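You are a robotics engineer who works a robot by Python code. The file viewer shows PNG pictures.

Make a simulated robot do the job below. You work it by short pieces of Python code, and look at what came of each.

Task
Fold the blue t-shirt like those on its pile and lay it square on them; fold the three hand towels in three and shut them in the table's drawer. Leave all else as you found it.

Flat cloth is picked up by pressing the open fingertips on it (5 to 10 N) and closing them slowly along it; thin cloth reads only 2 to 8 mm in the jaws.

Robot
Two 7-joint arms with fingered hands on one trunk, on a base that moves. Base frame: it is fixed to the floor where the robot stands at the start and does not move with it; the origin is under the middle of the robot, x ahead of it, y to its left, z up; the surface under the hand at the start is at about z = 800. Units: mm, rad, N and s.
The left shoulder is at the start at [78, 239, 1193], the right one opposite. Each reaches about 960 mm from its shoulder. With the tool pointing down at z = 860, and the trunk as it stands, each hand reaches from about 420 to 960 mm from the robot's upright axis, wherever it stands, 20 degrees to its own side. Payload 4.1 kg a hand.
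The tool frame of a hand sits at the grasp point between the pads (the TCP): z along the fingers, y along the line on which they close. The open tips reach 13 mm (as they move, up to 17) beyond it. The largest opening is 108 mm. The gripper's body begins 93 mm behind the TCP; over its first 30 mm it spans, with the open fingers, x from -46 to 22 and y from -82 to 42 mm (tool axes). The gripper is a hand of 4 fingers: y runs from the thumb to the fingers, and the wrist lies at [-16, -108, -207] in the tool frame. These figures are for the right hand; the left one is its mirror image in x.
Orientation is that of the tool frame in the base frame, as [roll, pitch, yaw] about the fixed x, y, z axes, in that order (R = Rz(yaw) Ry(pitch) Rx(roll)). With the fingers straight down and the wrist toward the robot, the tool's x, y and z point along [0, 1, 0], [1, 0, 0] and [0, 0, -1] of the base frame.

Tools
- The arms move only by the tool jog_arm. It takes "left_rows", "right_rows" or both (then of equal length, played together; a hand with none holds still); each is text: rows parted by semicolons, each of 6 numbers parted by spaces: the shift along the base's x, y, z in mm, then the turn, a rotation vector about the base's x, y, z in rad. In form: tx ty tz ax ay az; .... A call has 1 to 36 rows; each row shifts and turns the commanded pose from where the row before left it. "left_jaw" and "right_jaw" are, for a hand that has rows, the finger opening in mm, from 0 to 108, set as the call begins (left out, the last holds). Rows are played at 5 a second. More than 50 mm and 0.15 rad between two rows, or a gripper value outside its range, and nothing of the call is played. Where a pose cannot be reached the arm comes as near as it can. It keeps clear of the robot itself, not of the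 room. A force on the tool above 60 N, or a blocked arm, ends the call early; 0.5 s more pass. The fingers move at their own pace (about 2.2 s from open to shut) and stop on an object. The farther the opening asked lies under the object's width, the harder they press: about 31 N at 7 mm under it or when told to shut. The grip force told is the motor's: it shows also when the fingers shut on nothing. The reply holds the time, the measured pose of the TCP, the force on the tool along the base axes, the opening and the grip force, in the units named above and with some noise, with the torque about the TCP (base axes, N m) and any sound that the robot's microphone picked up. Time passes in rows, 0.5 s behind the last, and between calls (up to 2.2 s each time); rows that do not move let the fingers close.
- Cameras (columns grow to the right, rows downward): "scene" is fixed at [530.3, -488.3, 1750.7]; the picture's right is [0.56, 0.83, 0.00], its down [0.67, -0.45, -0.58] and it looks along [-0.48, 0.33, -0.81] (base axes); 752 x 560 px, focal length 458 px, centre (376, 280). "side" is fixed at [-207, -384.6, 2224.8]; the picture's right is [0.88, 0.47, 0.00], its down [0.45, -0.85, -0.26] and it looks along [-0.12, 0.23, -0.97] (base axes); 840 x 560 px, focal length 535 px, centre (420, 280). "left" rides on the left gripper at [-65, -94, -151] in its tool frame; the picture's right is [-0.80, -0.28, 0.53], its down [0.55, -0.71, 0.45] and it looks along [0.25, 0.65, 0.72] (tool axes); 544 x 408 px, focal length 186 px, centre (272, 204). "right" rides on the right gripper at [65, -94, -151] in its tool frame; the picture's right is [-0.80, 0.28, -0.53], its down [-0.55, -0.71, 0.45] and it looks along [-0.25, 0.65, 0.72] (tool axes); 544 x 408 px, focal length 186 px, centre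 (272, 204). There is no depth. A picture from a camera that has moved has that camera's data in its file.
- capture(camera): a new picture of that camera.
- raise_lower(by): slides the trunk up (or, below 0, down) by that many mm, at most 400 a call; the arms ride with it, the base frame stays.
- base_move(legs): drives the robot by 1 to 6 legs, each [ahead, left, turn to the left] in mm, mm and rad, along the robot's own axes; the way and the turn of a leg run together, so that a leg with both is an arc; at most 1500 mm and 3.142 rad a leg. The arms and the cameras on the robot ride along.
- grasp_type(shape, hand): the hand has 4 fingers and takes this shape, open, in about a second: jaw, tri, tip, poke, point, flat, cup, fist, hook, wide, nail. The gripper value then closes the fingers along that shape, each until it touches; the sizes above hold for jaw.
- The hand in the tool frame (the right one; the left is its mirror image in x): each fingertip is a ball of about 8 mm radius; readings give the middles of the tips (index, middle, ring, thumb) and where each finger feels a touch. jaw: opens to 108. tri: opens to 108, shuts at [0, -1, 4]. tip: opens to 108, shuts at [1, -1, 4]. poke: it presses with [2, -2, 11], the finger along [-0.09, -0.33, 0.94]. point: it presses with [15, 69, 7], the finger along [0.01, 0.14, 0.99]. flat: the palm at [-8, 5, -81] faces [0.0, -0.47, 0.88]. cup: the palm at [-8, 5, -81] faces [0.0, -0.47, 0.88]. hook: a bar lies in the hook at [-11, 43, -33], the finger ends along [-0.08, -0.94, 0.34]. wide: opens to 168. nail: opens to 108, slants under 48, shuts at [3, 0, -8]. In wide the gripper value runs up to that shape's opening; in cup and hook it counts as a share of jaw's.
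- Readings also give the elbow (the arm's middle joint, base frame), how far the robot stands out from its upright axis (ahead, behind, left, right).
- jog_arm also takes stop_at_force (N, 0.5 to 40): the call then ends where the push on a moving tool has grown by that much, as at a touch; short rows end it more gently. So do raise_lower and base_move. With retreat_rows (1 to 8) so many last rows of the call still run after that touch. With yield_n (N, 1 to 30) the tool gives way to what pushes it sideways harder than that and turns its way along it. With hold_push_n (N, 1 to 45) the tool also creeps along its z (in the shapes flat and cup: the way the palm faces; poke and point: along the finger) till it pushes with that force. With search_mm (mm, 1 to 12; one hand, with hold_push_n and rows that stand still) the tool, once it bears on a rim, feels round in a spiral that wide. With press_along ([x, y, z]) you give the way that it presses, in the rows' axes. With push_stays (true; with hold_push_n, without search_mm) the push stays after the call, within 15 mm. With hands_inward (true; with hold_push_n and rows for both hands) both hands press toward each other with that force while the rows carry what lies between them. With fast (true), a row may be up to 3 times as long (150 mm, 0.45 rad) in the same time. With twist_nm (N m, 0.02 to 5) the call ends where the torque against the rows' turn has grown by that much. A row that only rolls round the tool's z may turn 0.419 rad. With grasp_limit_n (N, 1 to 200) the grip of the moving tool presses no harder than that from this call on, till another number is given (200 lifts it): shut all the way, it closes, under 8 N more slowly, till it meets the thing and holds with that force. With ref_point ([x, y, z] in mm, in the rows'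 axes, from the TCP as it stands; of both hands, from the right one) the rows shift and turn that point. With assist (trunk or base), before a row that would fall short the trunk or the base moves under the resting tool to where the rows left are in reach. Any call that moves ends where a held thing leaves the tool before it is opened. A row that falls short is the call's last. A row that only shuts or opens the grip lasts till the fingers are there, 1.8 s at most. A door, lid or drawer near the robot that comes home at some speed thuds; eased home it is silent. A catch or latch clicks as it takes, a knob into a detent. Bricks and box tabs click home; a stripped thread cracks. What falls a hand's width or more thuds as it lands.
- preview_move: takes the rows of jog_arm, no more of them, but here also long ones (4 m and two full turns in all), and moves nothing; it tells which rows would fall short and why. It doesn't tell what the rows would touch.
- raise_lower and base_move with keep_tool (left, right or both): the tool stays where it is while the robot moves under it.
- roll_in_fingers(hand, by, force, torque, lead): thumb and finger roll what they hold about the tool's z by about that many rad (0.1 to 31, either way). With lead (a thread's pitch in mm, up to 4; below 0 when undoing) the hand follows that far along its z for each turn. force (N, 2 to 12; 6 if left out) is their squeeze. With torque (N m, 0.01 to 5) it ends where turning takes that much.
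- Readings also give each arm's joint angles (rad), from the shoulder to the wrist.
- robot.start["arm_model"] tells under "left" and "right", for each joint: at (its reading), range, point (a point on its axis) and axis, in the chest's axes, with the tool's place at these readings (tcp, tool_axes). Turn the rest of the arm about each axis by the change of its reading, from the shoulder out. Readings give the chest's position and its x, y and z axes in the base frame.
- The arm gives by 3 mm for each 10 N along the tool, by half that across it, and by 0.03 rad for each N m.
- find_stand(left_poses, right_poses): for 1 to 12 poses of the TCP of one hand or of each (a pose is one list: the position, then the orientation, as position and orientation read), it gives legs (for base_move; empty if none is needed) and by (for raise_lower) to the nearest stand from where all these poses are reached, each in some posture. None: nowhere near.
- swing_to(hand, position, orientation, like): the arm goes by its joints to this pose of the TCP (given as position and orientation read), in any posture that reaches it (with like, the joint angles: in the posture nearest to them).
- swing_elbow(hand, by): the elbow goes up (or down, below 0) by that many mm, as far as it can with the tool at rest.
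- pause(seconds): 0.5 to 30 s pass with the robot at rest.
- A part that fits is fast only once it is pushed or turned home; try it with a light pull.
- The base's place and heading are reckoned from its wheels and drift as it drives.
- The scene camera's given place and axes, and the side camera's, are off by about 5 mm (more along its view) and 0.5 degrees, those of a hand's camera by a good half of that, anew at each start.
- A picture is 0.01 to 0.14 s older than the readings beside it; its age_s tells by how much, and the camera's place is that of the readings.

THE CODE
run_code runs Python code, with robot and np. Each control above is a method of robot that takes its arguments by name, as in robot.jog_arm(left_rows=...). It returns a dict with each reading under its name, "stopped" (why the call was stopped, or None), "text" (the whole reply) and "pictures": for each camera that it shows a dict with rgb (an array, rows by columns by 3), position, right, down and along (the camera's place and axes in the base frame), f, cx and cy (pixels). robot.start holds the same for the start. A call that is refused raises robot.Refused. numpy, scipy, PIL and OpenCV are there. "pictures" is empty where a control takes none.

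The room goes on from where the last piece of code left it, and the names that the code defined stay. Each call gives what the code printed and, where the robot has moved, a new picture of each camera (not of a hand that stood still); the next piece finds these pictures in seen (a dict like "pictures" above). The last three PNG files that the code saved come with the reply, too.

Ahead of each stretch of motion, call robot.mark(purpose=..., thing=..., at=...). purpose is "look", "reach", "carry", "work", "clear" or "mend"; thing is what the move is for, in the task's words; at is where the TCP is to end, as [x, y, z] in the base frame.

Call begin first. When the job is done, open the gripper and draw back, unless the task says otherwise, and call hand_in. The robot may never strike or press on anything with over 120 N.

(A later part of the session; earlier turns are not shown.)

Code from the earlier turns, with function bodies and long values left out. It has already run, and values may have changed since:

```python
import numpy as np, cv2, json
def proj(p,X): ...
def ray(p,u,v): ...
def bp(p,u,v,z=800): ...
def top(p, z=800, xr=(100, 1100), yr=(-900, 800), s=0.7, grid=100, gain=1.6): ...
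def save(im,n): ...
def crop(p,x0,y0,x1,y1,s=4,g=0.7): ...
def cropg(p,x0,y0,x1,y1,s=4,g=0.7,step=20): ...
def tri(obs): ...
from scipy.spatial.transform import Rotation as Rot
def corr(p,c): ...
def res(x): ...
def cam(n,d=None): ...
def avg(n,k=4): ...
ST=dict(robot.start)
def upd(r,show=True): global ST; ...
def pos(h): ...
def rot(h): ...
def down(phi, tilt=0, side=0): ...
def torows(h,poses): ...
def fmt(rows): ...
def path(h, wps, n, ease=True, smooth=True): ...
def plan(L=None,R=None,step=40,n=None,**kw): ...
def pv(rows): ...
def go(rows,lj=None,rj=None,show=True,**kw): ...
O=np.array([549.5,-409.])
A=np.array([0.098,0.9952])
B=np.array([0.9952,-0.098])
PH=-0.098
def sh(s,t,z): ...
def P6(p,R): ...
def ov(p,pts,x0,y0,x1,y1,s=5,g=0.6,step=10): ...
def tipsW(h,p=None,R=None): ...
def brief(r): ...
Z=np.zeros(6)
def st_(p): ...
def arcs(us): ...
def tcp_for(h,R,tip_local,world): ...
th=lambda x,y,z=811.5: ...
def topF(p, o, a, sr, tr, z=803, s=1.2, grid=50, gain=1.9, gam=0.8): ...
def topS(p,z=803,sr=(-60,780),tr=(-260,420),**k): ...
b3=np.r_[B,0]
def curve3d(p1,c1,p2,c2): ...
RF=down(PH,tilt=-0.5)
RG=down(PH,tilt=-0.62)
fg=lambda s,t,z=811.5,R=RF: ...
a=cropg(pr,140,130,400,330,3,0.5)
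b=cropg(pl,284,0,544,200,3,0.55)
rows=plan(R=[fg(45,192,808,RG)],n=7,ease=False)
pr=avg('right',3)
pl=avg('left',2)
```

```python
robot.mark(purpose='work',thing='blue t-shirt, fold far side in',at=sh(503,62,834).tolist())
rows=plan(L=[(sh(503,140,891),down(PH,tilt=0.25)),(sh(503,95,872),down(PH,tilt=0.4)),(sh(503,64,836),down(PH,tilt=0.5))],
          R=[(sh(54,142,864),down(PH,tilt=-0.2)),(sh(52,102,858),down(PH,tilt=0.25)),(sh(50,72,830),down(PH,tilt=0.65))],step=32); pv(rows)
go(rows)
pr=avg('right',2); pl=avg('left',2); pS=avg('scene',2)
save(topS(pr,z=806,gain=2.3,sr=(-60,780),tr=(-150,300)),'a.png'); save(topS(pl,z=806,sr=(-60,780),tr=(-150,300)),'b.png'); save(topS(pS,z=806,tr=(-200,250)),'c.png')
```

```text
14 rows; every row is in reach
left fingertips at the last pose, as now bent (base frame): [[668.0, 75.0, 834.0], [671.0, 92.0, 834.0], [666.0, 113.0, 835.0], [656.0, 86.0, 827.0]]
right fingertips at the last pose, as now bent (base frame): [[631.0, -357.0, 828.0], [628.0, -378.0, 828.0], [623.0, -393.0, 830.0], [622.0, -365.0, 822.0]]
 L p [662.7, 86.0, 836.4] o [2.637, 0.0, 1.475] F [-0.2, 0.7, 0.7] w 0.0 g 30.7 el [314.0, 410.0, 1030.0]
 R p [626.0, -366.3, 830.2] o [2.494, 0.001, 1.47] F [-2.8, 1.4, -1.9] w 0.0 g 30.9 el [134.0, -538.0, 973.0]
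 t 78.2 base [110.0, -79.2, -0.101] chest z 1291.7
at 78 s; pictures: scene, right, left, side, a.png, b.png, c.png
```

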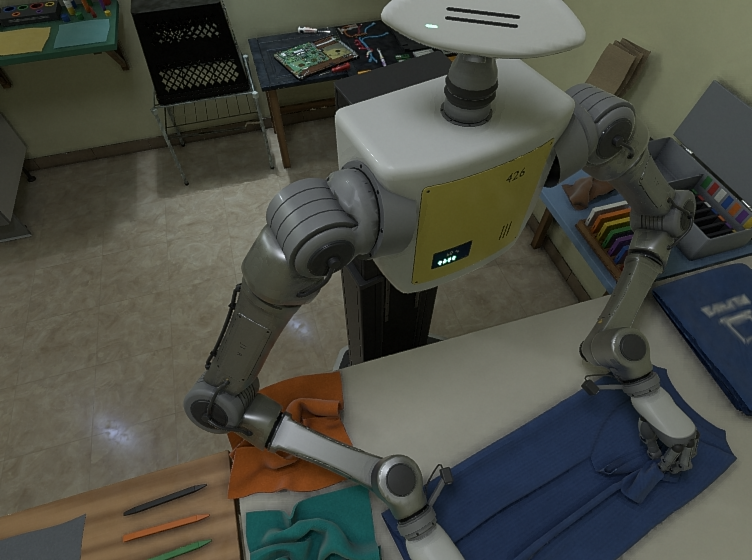

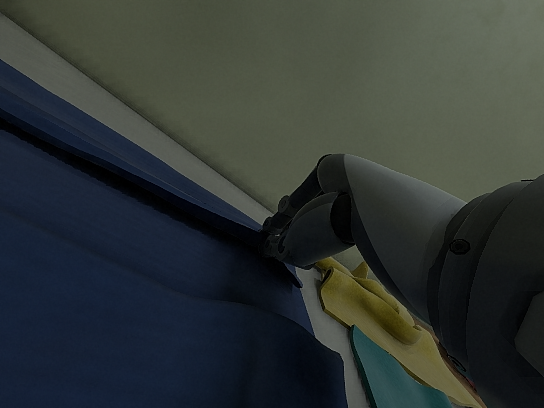

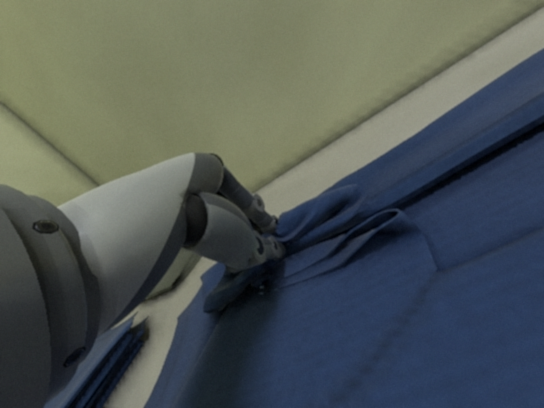

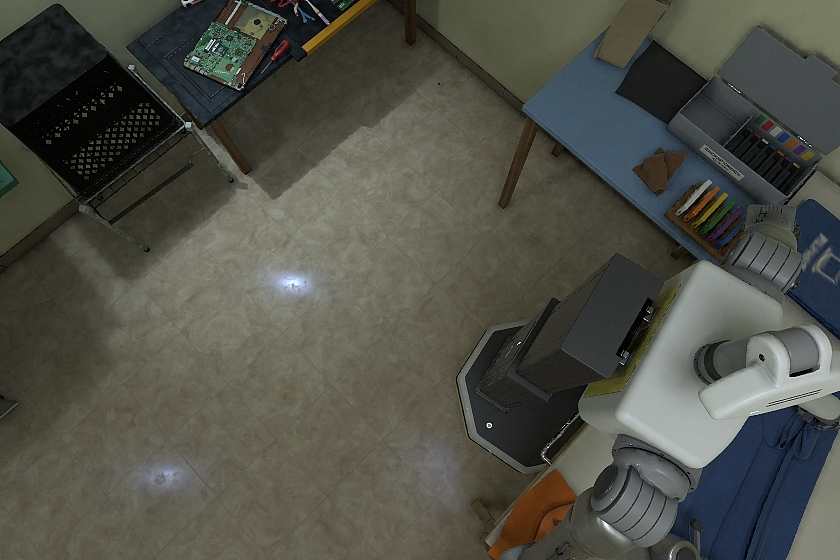

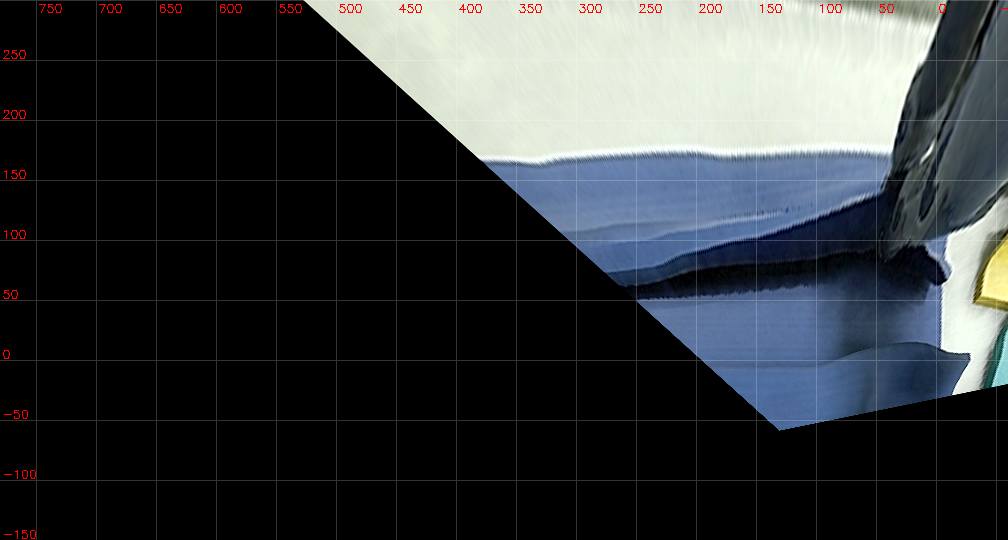

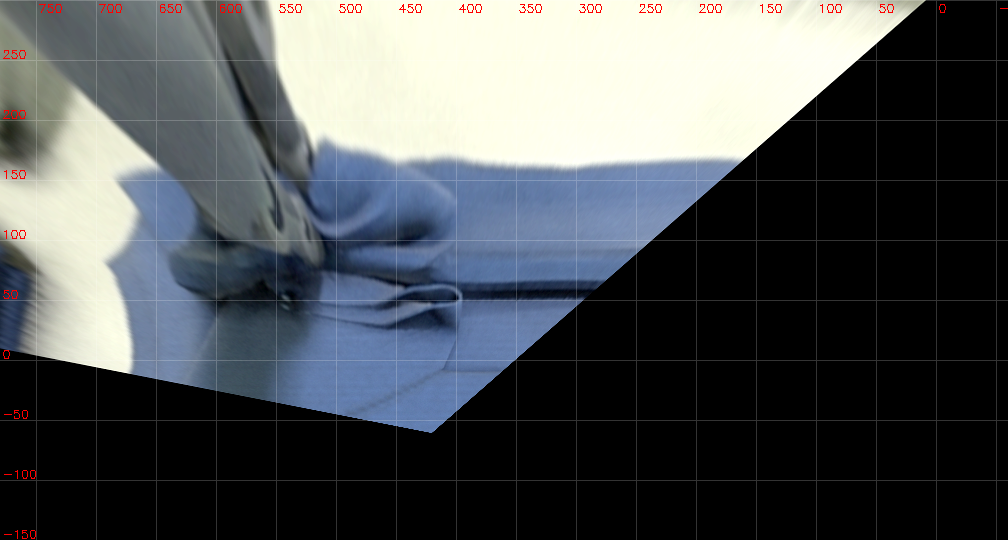

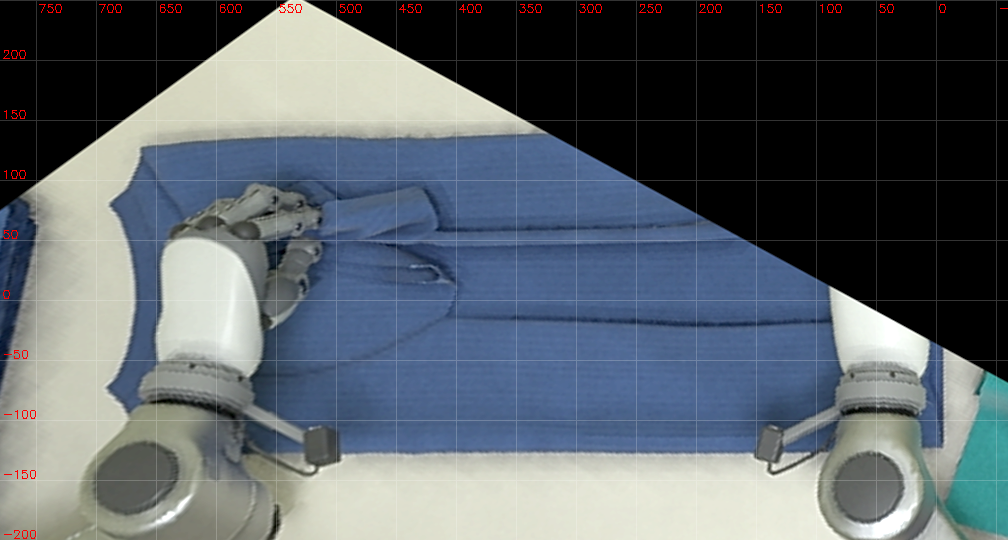

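```python
pD=avg('side',3); save(topS(pD,z=807,tr=(-200,250),gain=2.1),'a.png'); save(cropg(pr,160,170,400,400,4,0.45),'b.png')
```

```text
at 78 s; pictures: a.png, b.png
```

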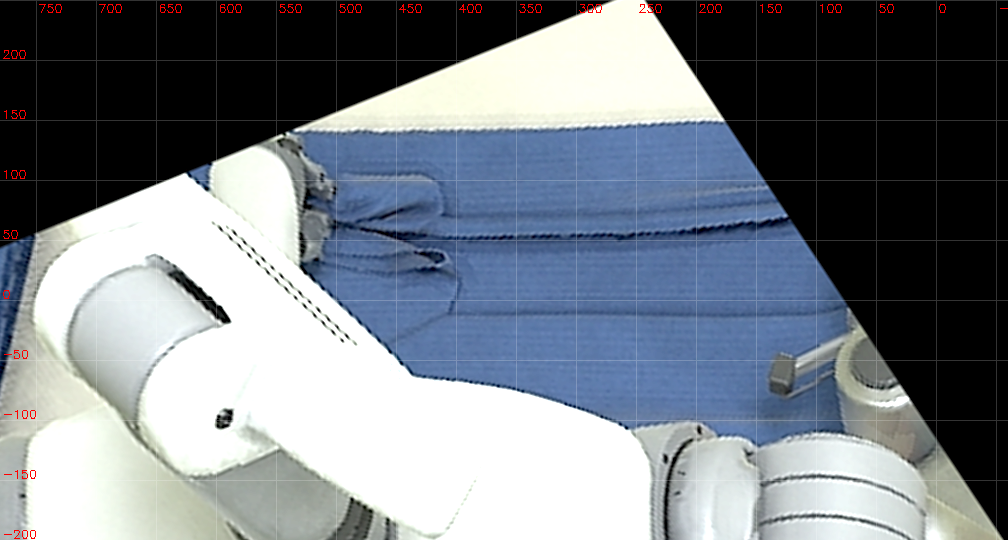

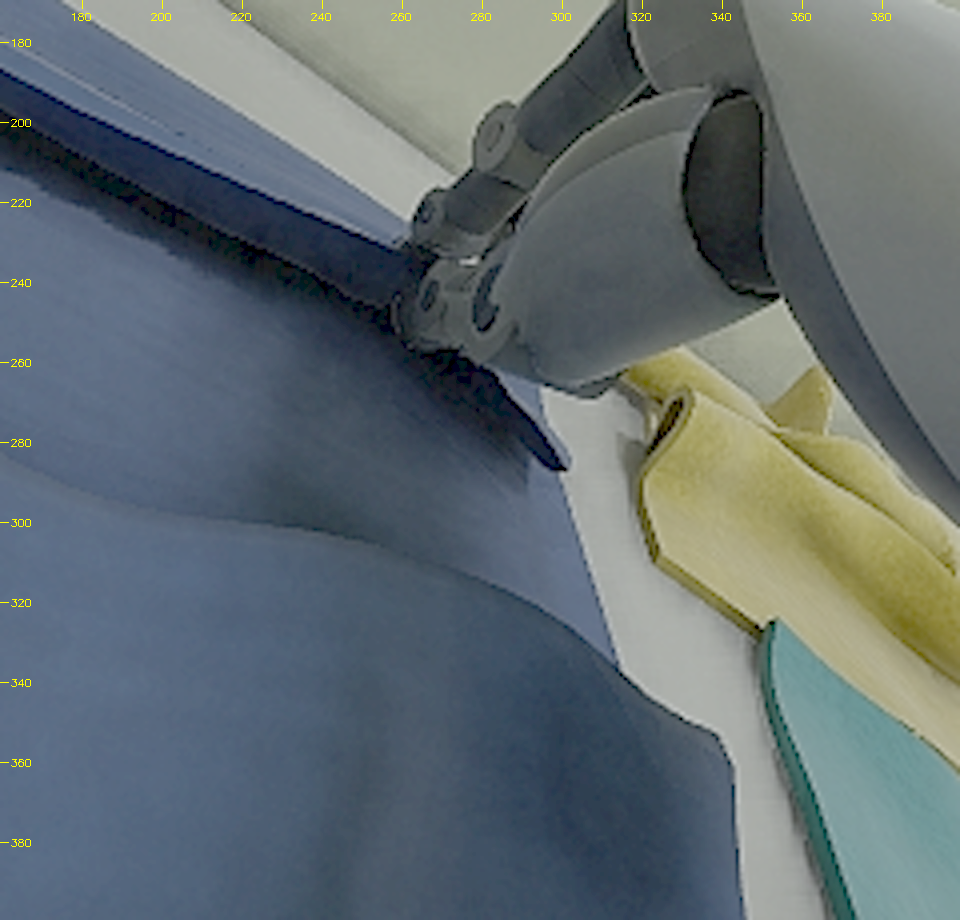

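```python
go(plan(L=[(sh(503,66,830),None)],R=[(sh(49,56,824),None)],n=3),show=False)
robot.mark(purpose='clear',thing='blue t-shirt, far side',at=sh(400,60,920).tolist())
go({'left':[np.r_[0,0,1.5,0,0,0]]*4,'right':[np.r_[-b3*2+[0,0,2.6],0,0,0]]*4},lj=70,rj=40,show=False)
H90=PH-np.pi/2
rows=plan(L=[(sh(500,66,880),down(PH-0.1,tilt=0.4)),(sh(380,85,930),down(PH-0.8,tilt=0.15))],R=[(sh(50,25,870),down(PH-0.1,tilt=0.5)),(sh(62,-60,925),down(PH-0.8,tilt=0.15))],step=36); pv(rows)
go(rows,lj=108,rj=108)
pr=avg('right',2); pl=avg('left',2); pS=avg('scene',2); pD=avg('side',2)
save(np.vstack([topS(pS,z=807,tr=(-200,200)),topS(pD,z=807,tr=(-200,200))]),'a.png')
save(np.vstack([topS(pr,z=807,gain=2.3,tr=(-200,200)),topS(pl,z=807,tr=(-200,200))]),'b.png')
```

```text
10 rows; every row is in reach
left fingertips at the last pose, as now bent (base frame): [[690.0, -77.0, 930.0], [706.0, -66.0, 931.0], [719.0, -55.0, 934.0], [648.0, -2.0, 919.0]]
right fingertips at the last pose, as now bent (base frame): [[521.0, -357.0, 926.0], [506.0, -368.0, 925.0], [492.0, -380.0, 929.0], [478.0, -321.0, 918.0]]
 L p [671.6, -38.2, 928.0] o [2.997, -0.003, 0.672] F [-0.6, 1.8, 0.7] w 107.1 g 0.0 el [493.0, 395.0, 1192.0]
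 R p [496.1, -341.2, 925.4] o [2.995, -0.002, 0.677] F [-0.3, 1.5, -2.2] w 108.1 g 0.0 el [156.0, -356.0, 909.0]
 t 83.3 base [110.0, -79.2, -0.101] chest z 1291.5
at 83 s; pictures: scene, right, left, side, a.png, b.png
```

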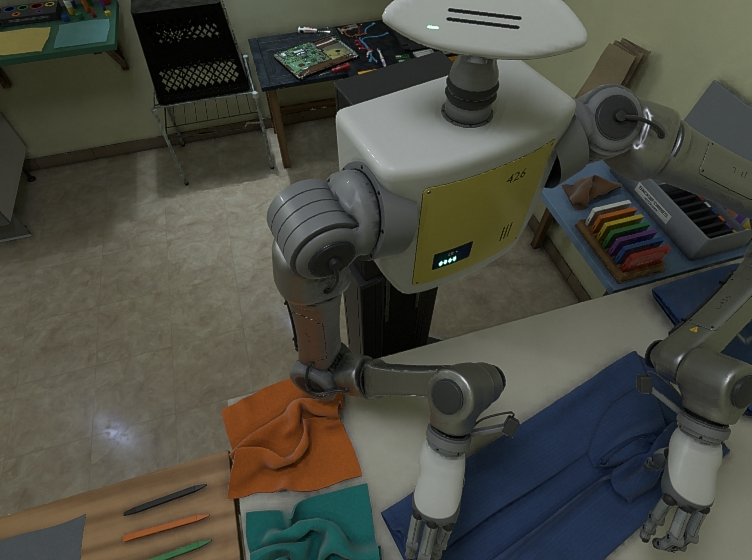

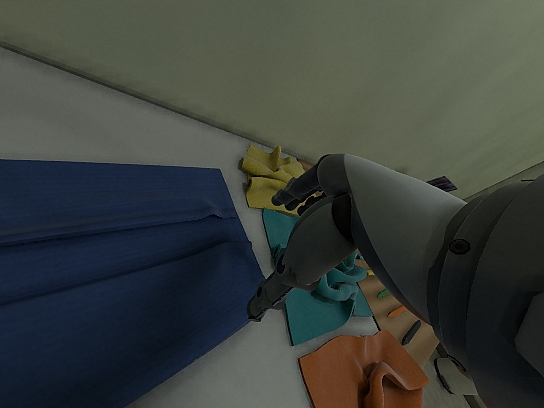

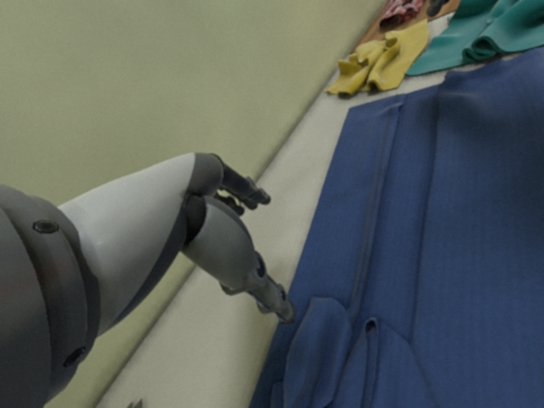

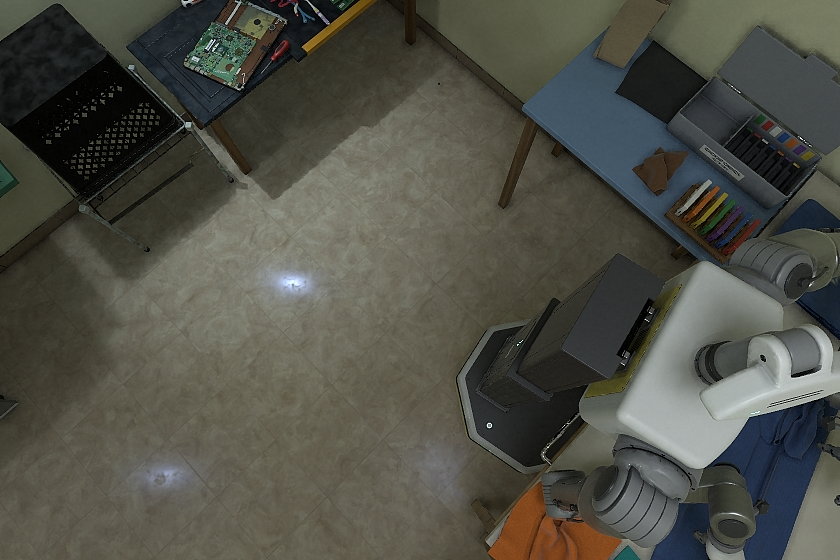

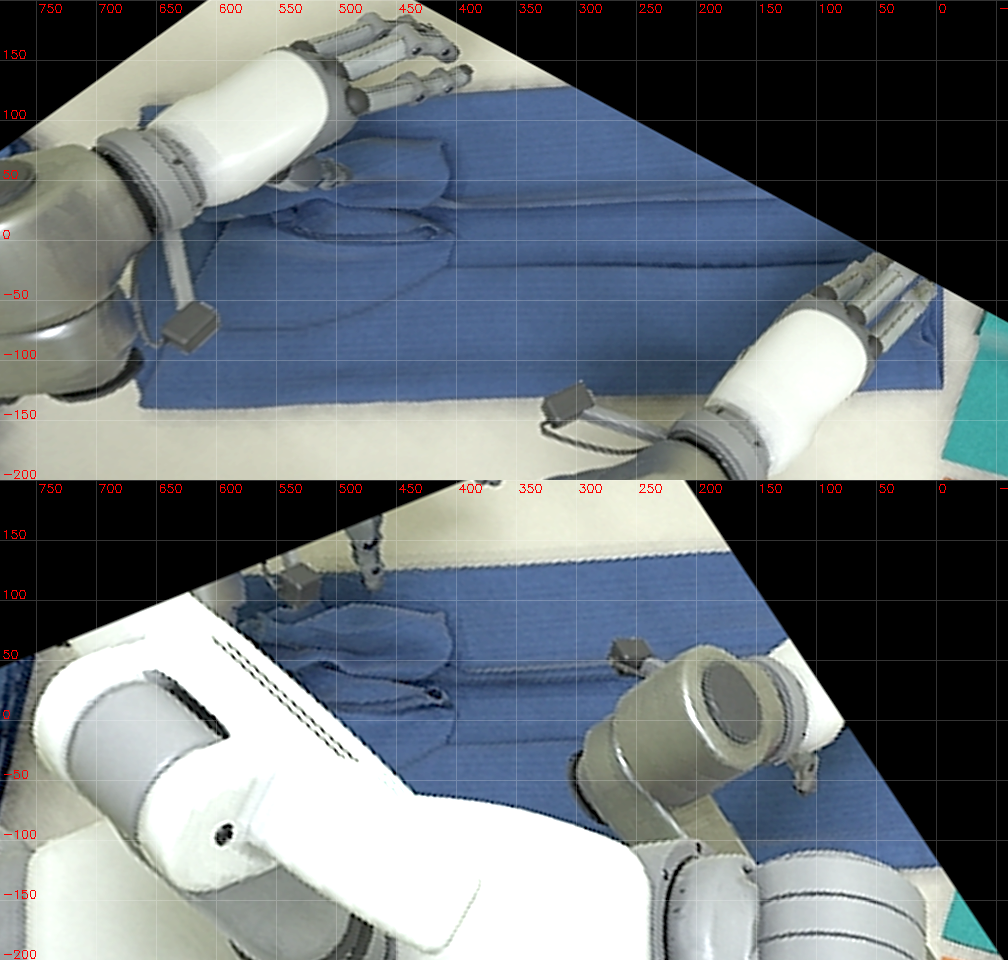

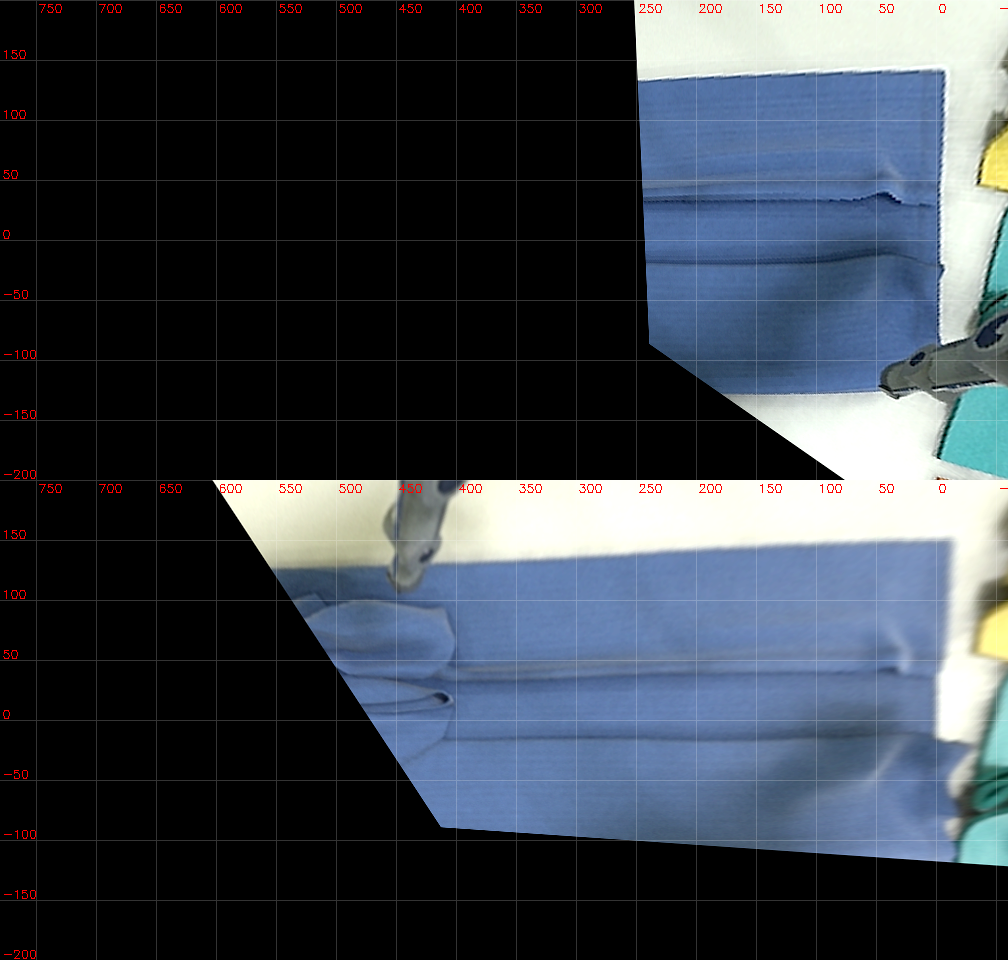

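```python
O0,A0,B0,PH0=O.copy(),A.copy(),B.copy(),PH
O=O0+9*B0; A=A0-0.035*B0; A/=np.linalg.norm(A); B=np.array([A[1],-A[0]]); PH=np.arctan2(B[1],B[0]); print(O,A,PH)
b3=np.r_[B,0]; a3=np.r_[A,0]
H90=PH-np.pi/2
RH=down(H90,tilt=0.02)
def pvposes(L=None,R=None):
    rows={}
    if L: rows['left']=torows('left',L)
    if R: rows['right']=torows('right',R)
    pv(rows)
Lp=[(sh(70,96,870),RH),(sh(70,96,815),RH),(sh(122,96,815),RH),(sh(220,96,960),down(H90,tilt=-0.1)),(sh(360,96,1005),down(H90,tilt=-0.2)),(sh(500,96,960),down(H90,tilt=-0.3)),(sh(592,96,840),down(H90,tilt=-0.3)),(sh(500,96,900),down(H90,tilt=-0.3)),(sh(370,96,830),down(H90,tilt=-0.3))]
Rp=[(p-192*b3,R) for p,R in Lp]
pvposes(Lp,Rp)
print(ST['right_joint angles'],ST['left_joint angles'])
```

```text
[ 558.4568 -409.882 ] [0.06312849 0.99800541] -0.06317049700490718
9 rows; right hand would fall short: row 1, 2, 3, 4, 5, 6, 7, 8, 9 (row 1: the arm would meet the robot's body; short by 18.0 mm and 0.227 rad; another posture of the arm reaches the last pose; with assist the robot looks for a place from which the rows are in reach)
left fingertips at the last pose, as now bent (base frame): [[666.0, -100.0, 809.0], [683.0, -106.0, 808.0], [701.0, -108.0, 811.0], [689.0, 12.0, 846.0]]
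right fingertips at the last pose, as now bent (base frame): [[491.0, -87.0, 809.0], [473.0, -92.0, 808.0], [455.0, -91.0, 811.0], [483.0, 25.0, 846.0]]
[-0.049, 0.133, -0.667, 2.311, -0.778, -1.946, 1.066] [0.916, 1.025, -1.45, 2.155, 0.36, -0.696, 1.0]
at 83 s; pictures: scene, side
```

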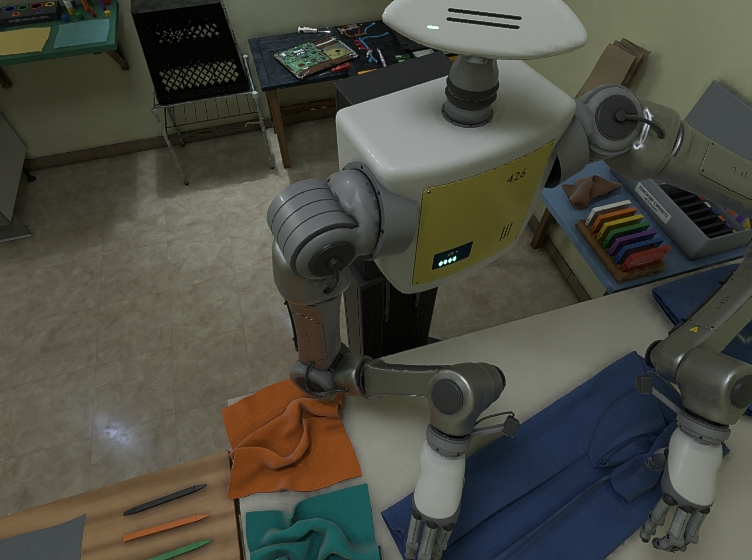

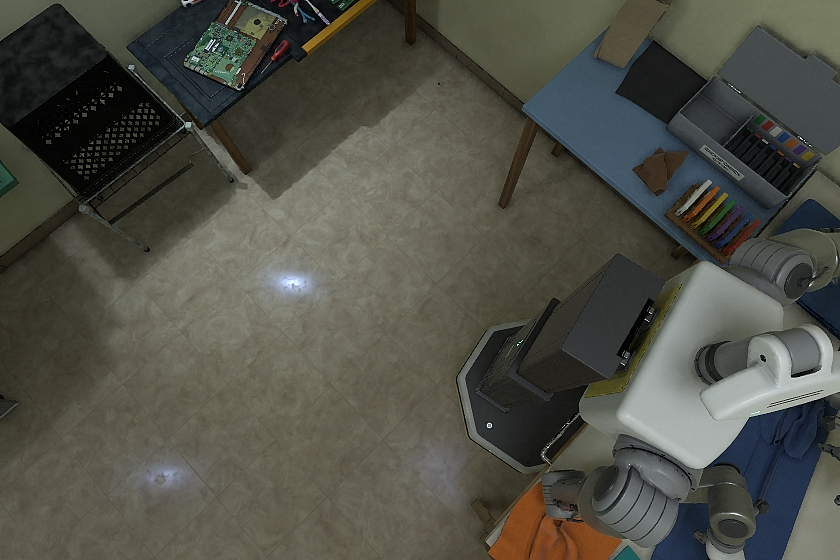

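```python
AM=robot.start['arm_model']
def fk(h,q):
    m=AM[h]; R=np.eye(3); t=np.zeros(3); pts=[]; axs=[]
    for i in range(7):
        p=R@np.array(m['point'][i])+t; a=R@np.array(m['axis'][i]); a/=np.linalg.norm(a); pts.append(p); axs.append(a)
        Ri=Rot.from_rotvec(a*(q[i]-m['at'][i])).as_matrix(); R=Ri@R; t=Ri@(t-p)+p
    return R@np.array(m['tcp'])+t, R@np.array(m['tool_axes']).T, np.array(pts), np.array(axs)
def chest(base=None):
    if base is None: return np.array(ST['chest position']), np.array(ST['chest axes']).T
    x,y,hd,z=base; return np.array([x,y,z]),Rot.from_euler('z',hd).as_matrix()
def fkw(h,q,base=None):
    c,C=chest(base); p,R,pts,ax=fk(h,q); return C@p+c,C@R,pts@C.T+c
for h in('left','right'):
    p,R,pts=fkw(h,ST[h+'_joint angles']); print(p.round(),pos(h),pts[3].round(),ST[h+'_elbow'])
def ik(h,p,R,q0,base=None,elbow=None,it=60):
    c,C=chest(base); pt=C.T@(np.array(p)-c); Rt=C.T@R.as_matrix(); q=np.array(q0,float); rg=np.array(AM[h]['range'])
    for _ in range(it):
        x,Rx,pts,ax=fk(h,q); e=np.r_[(pt-x)/300,Rot.from_matrix(Rt@Rx.T).as_rotvec()]
        if np.linalg.norm(e)<1e-4: break
        J=np.vstack([np.cross(ax,x-pts).T/300,ax.T]); dq=J.T@np.linalg.solve(J@J.T+1e-3*np.eye(6),e)
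        q=np.clip(q+dq*min(1,0.4/max(abs(dq).max(),1e-9)),rg[:,0],rg[:,1])
    return q,np.linalg.norm(e)
def margin(h,q): rg=np.array(AM[h]['range']); return np.minimum(q-rg[:,0],rg[:,1]-q)
def postures(h,p,R,base=None,n=60,seed=0):
    rs=np.random.RandomState(seed); rg=np.array(AM[h]['range']); out=[]
    for _ in range(n):
        q,e=ik(h,p,R,rs.uniform(rg[:,0],rg[:,1])*0.8,base)
        if e<2e-3: out.append((margin(h,q).min(),q,fkw(h,q,base)[2][3]))
    return sorted(out,key=lambda a:-a[0])
for i in(1,4,6,8):
    print('pose',i)
    for m,q,e in postures('right',*Rp[i])[:7]: print('  ',round(m,2),q.round(2),e.round())
```

```text
[670. -36. 929.] [671.6 -38.2 928. ] [ 495.  398. 1190.] [493.0, 395.0, 1192.0]
[ 494. -339.  927.] [ 496.1 -341.2  925.4] [ 157. -354.  910.] [156.0, -356.0, 909.0]
pose 1
   0.13 [ 1.03  0.73 -1.86  2.28  0.98 -1.88 -2.8 ] [ 459. -534. 1159.]
   0.11 [-0.21 -0.29 -0.15  2.25  2.11  1.85 -2.01] [ 128. -203.  928.]
   0.1 [-0.18 -0.3  -0.33  1.9  -1.03 -1.83  1.5 ] [ 139. -195.  930.]
   0.01 [-0.16 -0.14 -0.22  2.24  2.21  2.   -1.92] [ 134. -259.  914.]
   0.01 [-0.13 -0.13 -0.46  1.92 -0.87 -2.    1.64] [ 144. -258.  914.]
   0.01 [-0.2  -0.4  -0.25  1.89 -1.1  -1.73  1.45] [ 140. -164.  942.]
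   0.0 [-0.16 -0.13 -0.23  2.24  2.21  2.01 -1.91] [ 135. -263.  913.]
pose 4
   0.56 [ 2.04  0.16 -1.94  1.76 -1.14  1.24  0.1 ] [ 527. -222. 1449.]
   0.21 [ 1.57  0.21 -1.49  1.75 -1.54  1.79  0.23] [ 561. -292. 1294.]
   0.18 [ 2.35  0.05 -1.98  2.12  2.16 -0.89 -2.82] [ 459. -151. 1526.]
   0.01 [ 1.4   0.18 -1.33  1.75 -1.68  2.    0.22] [ 553. -301. 1232.]
   0.0 [ 1.39  0.21 -1.33  2.16  1.63 -2.01 -2.5 ] [ 553. -313. 1230.]
   0.0 [ 1.39  0.18 -1.32  1.75 -1.69  2.01  0.22] [ 553. -301. 1229.]
   0.0 [ 1.39  0.18 -1.32  1.75 -1.69  2.01  0.22] [ 553. -301. 1230.]
pose 6
pose 8
   0.4 [ 1.68 -0.   -2.07  1.55 -1.44  1.09  0.19] [ 547. -212. 1296.]
   0.33 [ 1.8  -0.07 -2.2   1.56 -1.29  0.93  0.15] [ 536. -177. 1327.]
   0.3 [ 1.9  -0.1  -2.19  1.96  1.63 -0.82 -2.52] [ 526. -158. 1356.]
   0.09 [ 0.98  0.16 -1.54  1.95  1.06 -1.92 -2.75] [ 486. -334. 1078.]
   0.03 [ 2.14 -0.33 -2.54  1.63 -0.57  0.49 -0.26] [ 467.  -71. 1385.]
   0.01 [ 0.9   0.15 -1.49  1.94  0.99 -2.   -2.8 ] [ 468. -334. 1055.]
   0.01 [ 0.9   0.15 -1.48  1.94  0.99 -2.   -2.8 ] [ 467. -334. 1053.]
at 83 s; pictures: none, as the robot has not moved
```

```python
HR=PH+np.pi/2; HL=PH-np.pi/2
def both(seq):
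    # seq: (s,z,lean) lean>0: fingertips point toward +s
    Lp=[(sh(s,94,z),down(HL,tilt=0.02-l)) for s,z,l in seq]; Rp=[(sh(s,-94,z),down(HR,tilt=0.02+l)) for s,z,l in seq]
    return Lp,Rp
Lp,Rp=both([(70,870,0),(70,815,0),(122,815,0),(220,960,0),(360,1005,0),(500,960,0),(592,840,0),(500,900,0.2),(370,830,0.4)])
Rp=[(pos('right')+[0,0,0],down(0.3))]+Rp; Lp=[(sh(250,94,930),down(-1.3))]+Lp
pvposes(Lp,Rp)
rows=plan(L=[(sh(220,100,915),down(HL+0.3)),(sh(70,94,850),down(HL,tilt=0.02))],R=[(sh(50,-110,915),down(0.4)),(sh(70,-94,850),down(HR,tilt=0.02))],step=45); pv(rows)
```

```text
10 rows; right hand would fall short: row 1, 2, 3, 4 (row 1: the arm would meet the robot's body; short by 0.0 mm and 0.314 rad; another posture of the arm reaches the last pose; with assist the robot looks for a place from which the rows are in reach)
left fingertips at the last pose, as now bent (base frame): [[664.0, -98.0, 805.0], [681.0, -104.0, 804.0], [699.0, -106.0, 806.0], [687.0, 11.0, 851.0]]
right fingertips at the last pose, as now bent (base frame): [[484.0, 19.0, 848.0], [502.0, 23.0, 852.0], [520.0, 21.0, 854.0], [492.0, -89.0, 803.0]]
22 rows; right hand would fall short: row 7, 8, 9, 10, 11, 12, 13, 14, 15, 16, 17, 18, 19, 20 (row 7: joint 4 at its end (1 is at the shoulder); short by 4.0 mm and 0.122 rad; another posture of the arm reaches the last pose; with assist the robot looks for a place from which the rows are in reach)
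left fingertips at the last pose, as now bent (base frame): [[644.0, -403.0, 847.0], [662.0, -409.0, 848.0], [680.0, -410.0, 851.0], [668.0, -285.0, 846.0]]
right fingertips at the last pose, as now bent (base frame): [[465.0, -277.0, 846.0], [483.0, -272.0, 847.0], [501.0, -274.0, 850.0], [472.0, -395.0, 846.0]]
at 83 s; pictures: scene, side
```

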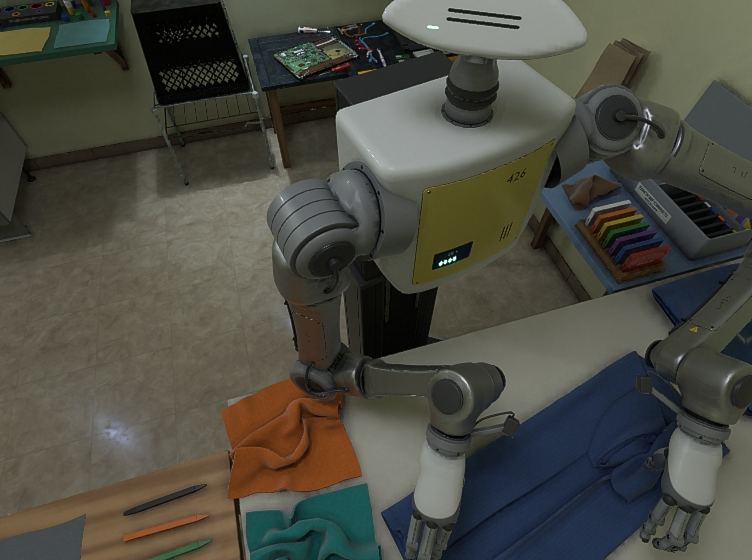

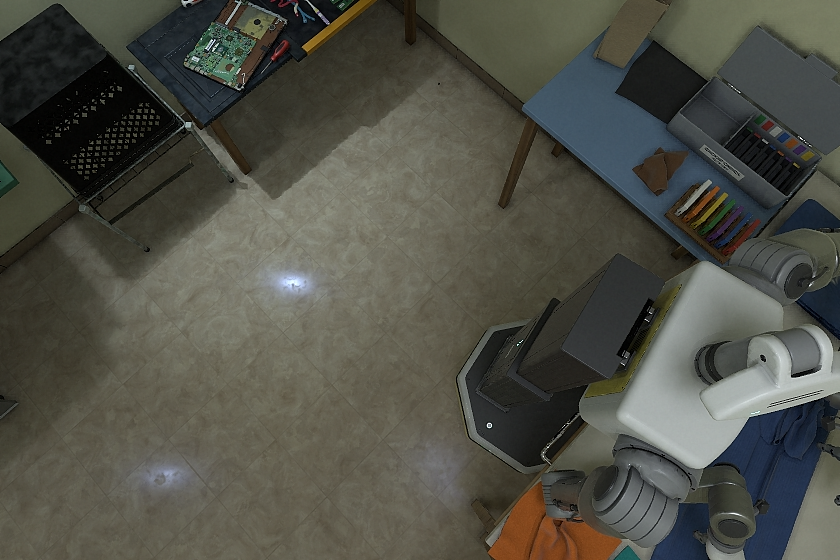

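```python
rows=plan(L=[(sh(260,105,915),down(HL+0.35)),(sh(70,94,850),down(HL,tilt=0.02))],R=[(sh(55,-35,885),down(-0.4,tilt=-0.05)),(sh(50,-30,868),down(0.3,tilt=-0.05)),(sh(70,-94,850),down(HR,tilt=0.02))],step=45); pv(rows)
Lp,Rp=both([(70,815,0),(122,815,0),(220,960,0),(360,1005,0),(500,960,0),(592,840,0),(500,900,0.2),(370,830,0.4)])
ex={h:[np.r_[P[i+1][0]-P[i][0],(P[i+1][1]*P[i][1].inv()).as_rotvec()] for i in range(len(P)-1)] for h,P in(('left',Lp),('right',Rp))}
pv({h:rows[h]+[np.r_[0,0,-35,0,0,0]]+ex[h] for h in rows})
```

```text
22 rows; every row is in reach
left fingertips at the last pose, as now bent (base frame): [[644.0, -403.0, 846.0], [662.0, -409.0, 847.0], [680.0, -410.0, 850.0], [668.0, -285.0, 846.0]]
right fingertips at the last pose, as now bent (base frame): [[465.0, -277.0, 846.0], [483.0, -272.0, 848.0], [501.0, -273.0, 851.0], [472.0, -395.0, 847.0]]
30 rows; every row is in reach
left fingertips at the last pose, as now bent (base frame): [[664.0, -98.0, 804.0], [681.0, -104.0, 803.0], [699.0, -106.0, 806.0], [686.0, 11.0, 850.0]]
right fingertips at the last pose, as now bent (base frame): [[484.0, 19.0, 849.0], [502.0, 23.0, 852.0], [520.0, 21.0, 855.0], [492.0, -89.0, 803.0]]
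at 83 s; pictures: scene, side
```

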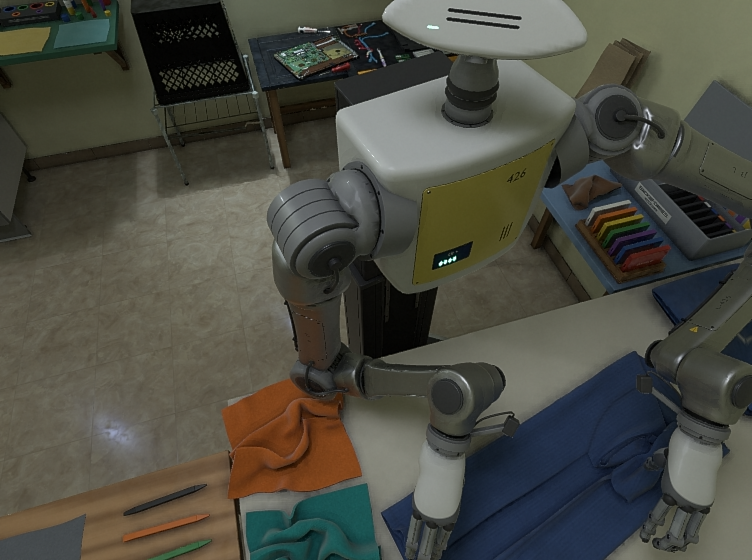

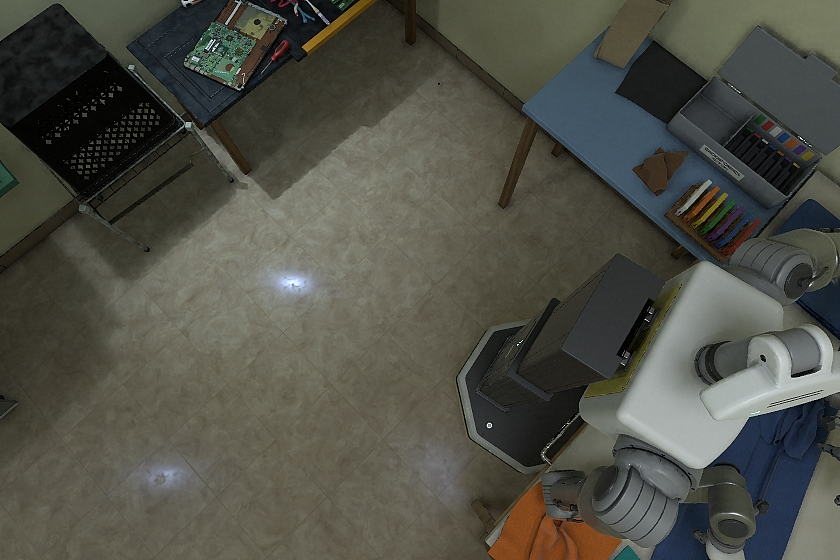

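```python
robot.mark(purpose='reach',thing='blue t-shirt, hem',at=sh(70,94,815).tolist())
r=go(rows,lj=108,rj=108); print(r['left_joint angles'],r['right_joint angles'])
pr=avg('right',2); pl=avg('left',2)
save(np.vstack([topS(pr,z=807,gain=2.3,sr=(-100,700),tr=(-200,200)),topS(pl,z=807,sr=(-100,700),tr=(-200,200))]),'b.png')
```

```text
L p [655.8, -346.6, 850.0] o [3.116, 0.003, -0.061] F [-0.8, 2.4, 0.4] w 107.1 g 0.1 el [589.0, 48.0, 1236.0]
 R p [469.5, -333.5, 850.1] o [3.122, 0.0, 3.081] F [0.8, -0.9, 1.0] w 108.1 g 0.1 el [192.0, -638.0, 1073.0]
 t 88.9 base [110.0, -79.2, -0.101] chest z 1291.5 
[1.449, 0.178, -1.827, 1.363, 1.569, -0.337, -0.066] [0.134, 0.988, -0.59, 2.299, 1.297, -1.15, -0.74]
at 89 s; pictures: scene, right, left, side, b.png
```

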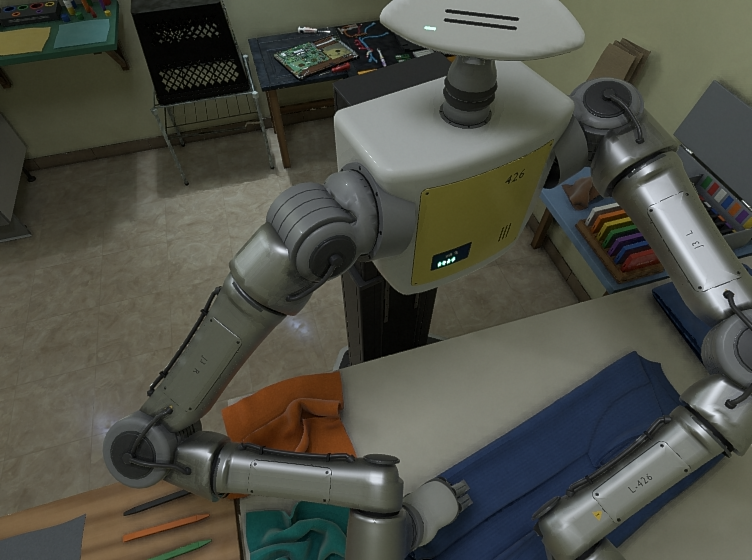

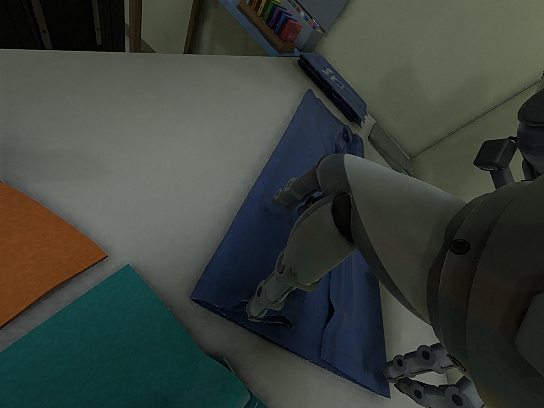

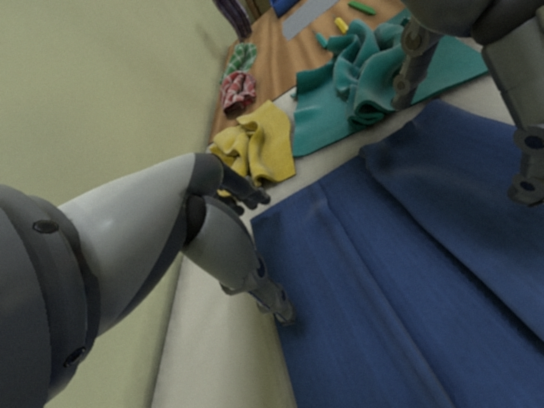

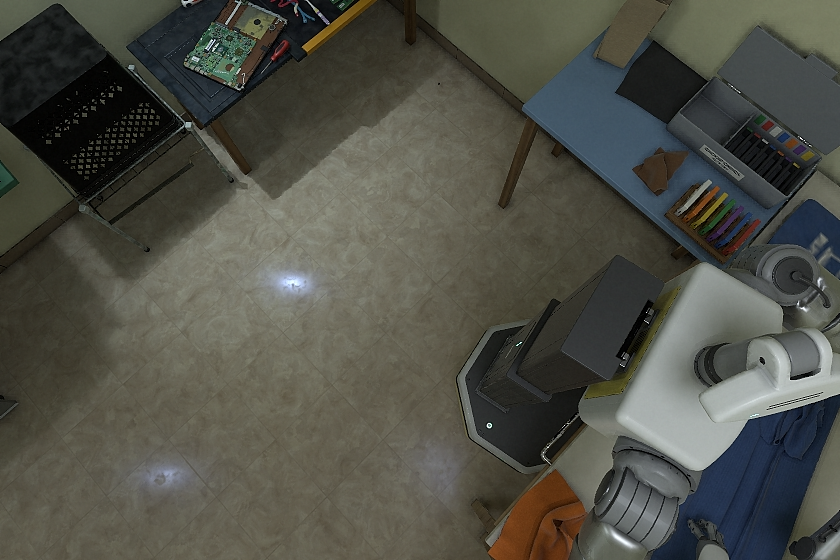

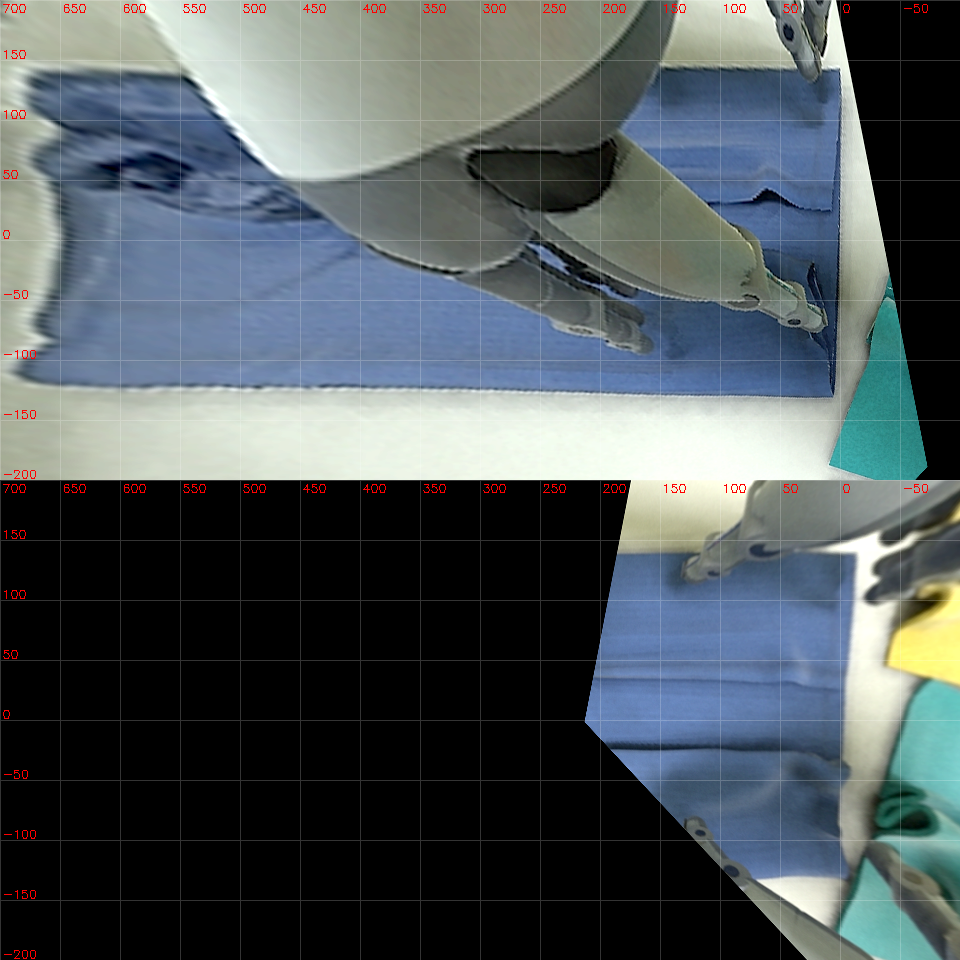

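```python
RHL=down(HL,tilt=0.02); RHR=down(HR,tilt=0.02)
go(plan(L=[(sh(78,96,821),RHL)],R=[(sh(80,-94,821),RHR)],n=2,ease=False),show=False)
r=go(plan(L=[(sh(78,96,808),RHL)],R=[(sh(80,-94,808),RHR)],n=3,ease=False),stop_at_force=6)
mv=[np.r_[a3*3.0,0,0,0]]*17+[Z]*3
r=go({'left':mv,'right':mv},lj=0,rj=0,hold_push_n=8); print(r['left_fingertips'],r['right_fingertips'])
pr=avg('right',2); pl=avg('left',2)
save(cropg(pl,150,60,544,408,2,0.55),'a.png'); save(cropg(pr,130,120,420,408,3,0.5),'b.png')
```

```text
STOPPED: stopped in row 3 (right hand): the force on the tool changed by as much as was asked; the commanded pose now lies on the row's line, as far along as t
 L p [659.0, -337.6, 814.8] o [3.121, -0.002, -0.063] F [0.9, -0.4, 3.0] w 103.4 g 0.1 el [582.0, 50.0, 1206.0]
 R p [469.7, -324.1, 815.9] o [3.117, 0.005, 3.072] F [-0.5, 1.8, 2.0] w 105.4 g 0.0 el [188.0, -624.0, 1054.0]
 t 91.1 base [110.0, -79.2, -0.101] chest z 1291.4 
 L p [662.6, -288.1, 816.3] o [3.121, -0.005, -0.064] F [1.3, -1.0, 10.3] w 37.1 g 0.2 el [593.0, 96.0, 1214.0]
 R p [473.7, -271.7, 817.4] o [3.112, 0.007, 3.073] F [-0.1, 2.4, 7.3] w 3.4 g 27.1 el [208.0, -597.0, 1026.0]
 t 95.6 base [110.0, -79.2, -0.101] chest z 1291.6 {'left_mean force': [1.4, -0.92, 9.09], 'right_mean force': [-0.35, 1.93, 8.49]}
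[[-8.4, 59.8, 3.0], [8.4, 13.6, 5.3], [27.0, 2.2, 1.4], [-0.5, -16.7, 3.8]] [[9.1, 3.8, 5.6], [-8.9, 2.8, 4.8], [-26.9, 1.3, 1.0], [-1.1, -23.1, 4.0]]
at 96 s; pictures: scene, right, left, side, a.png, b.png
```

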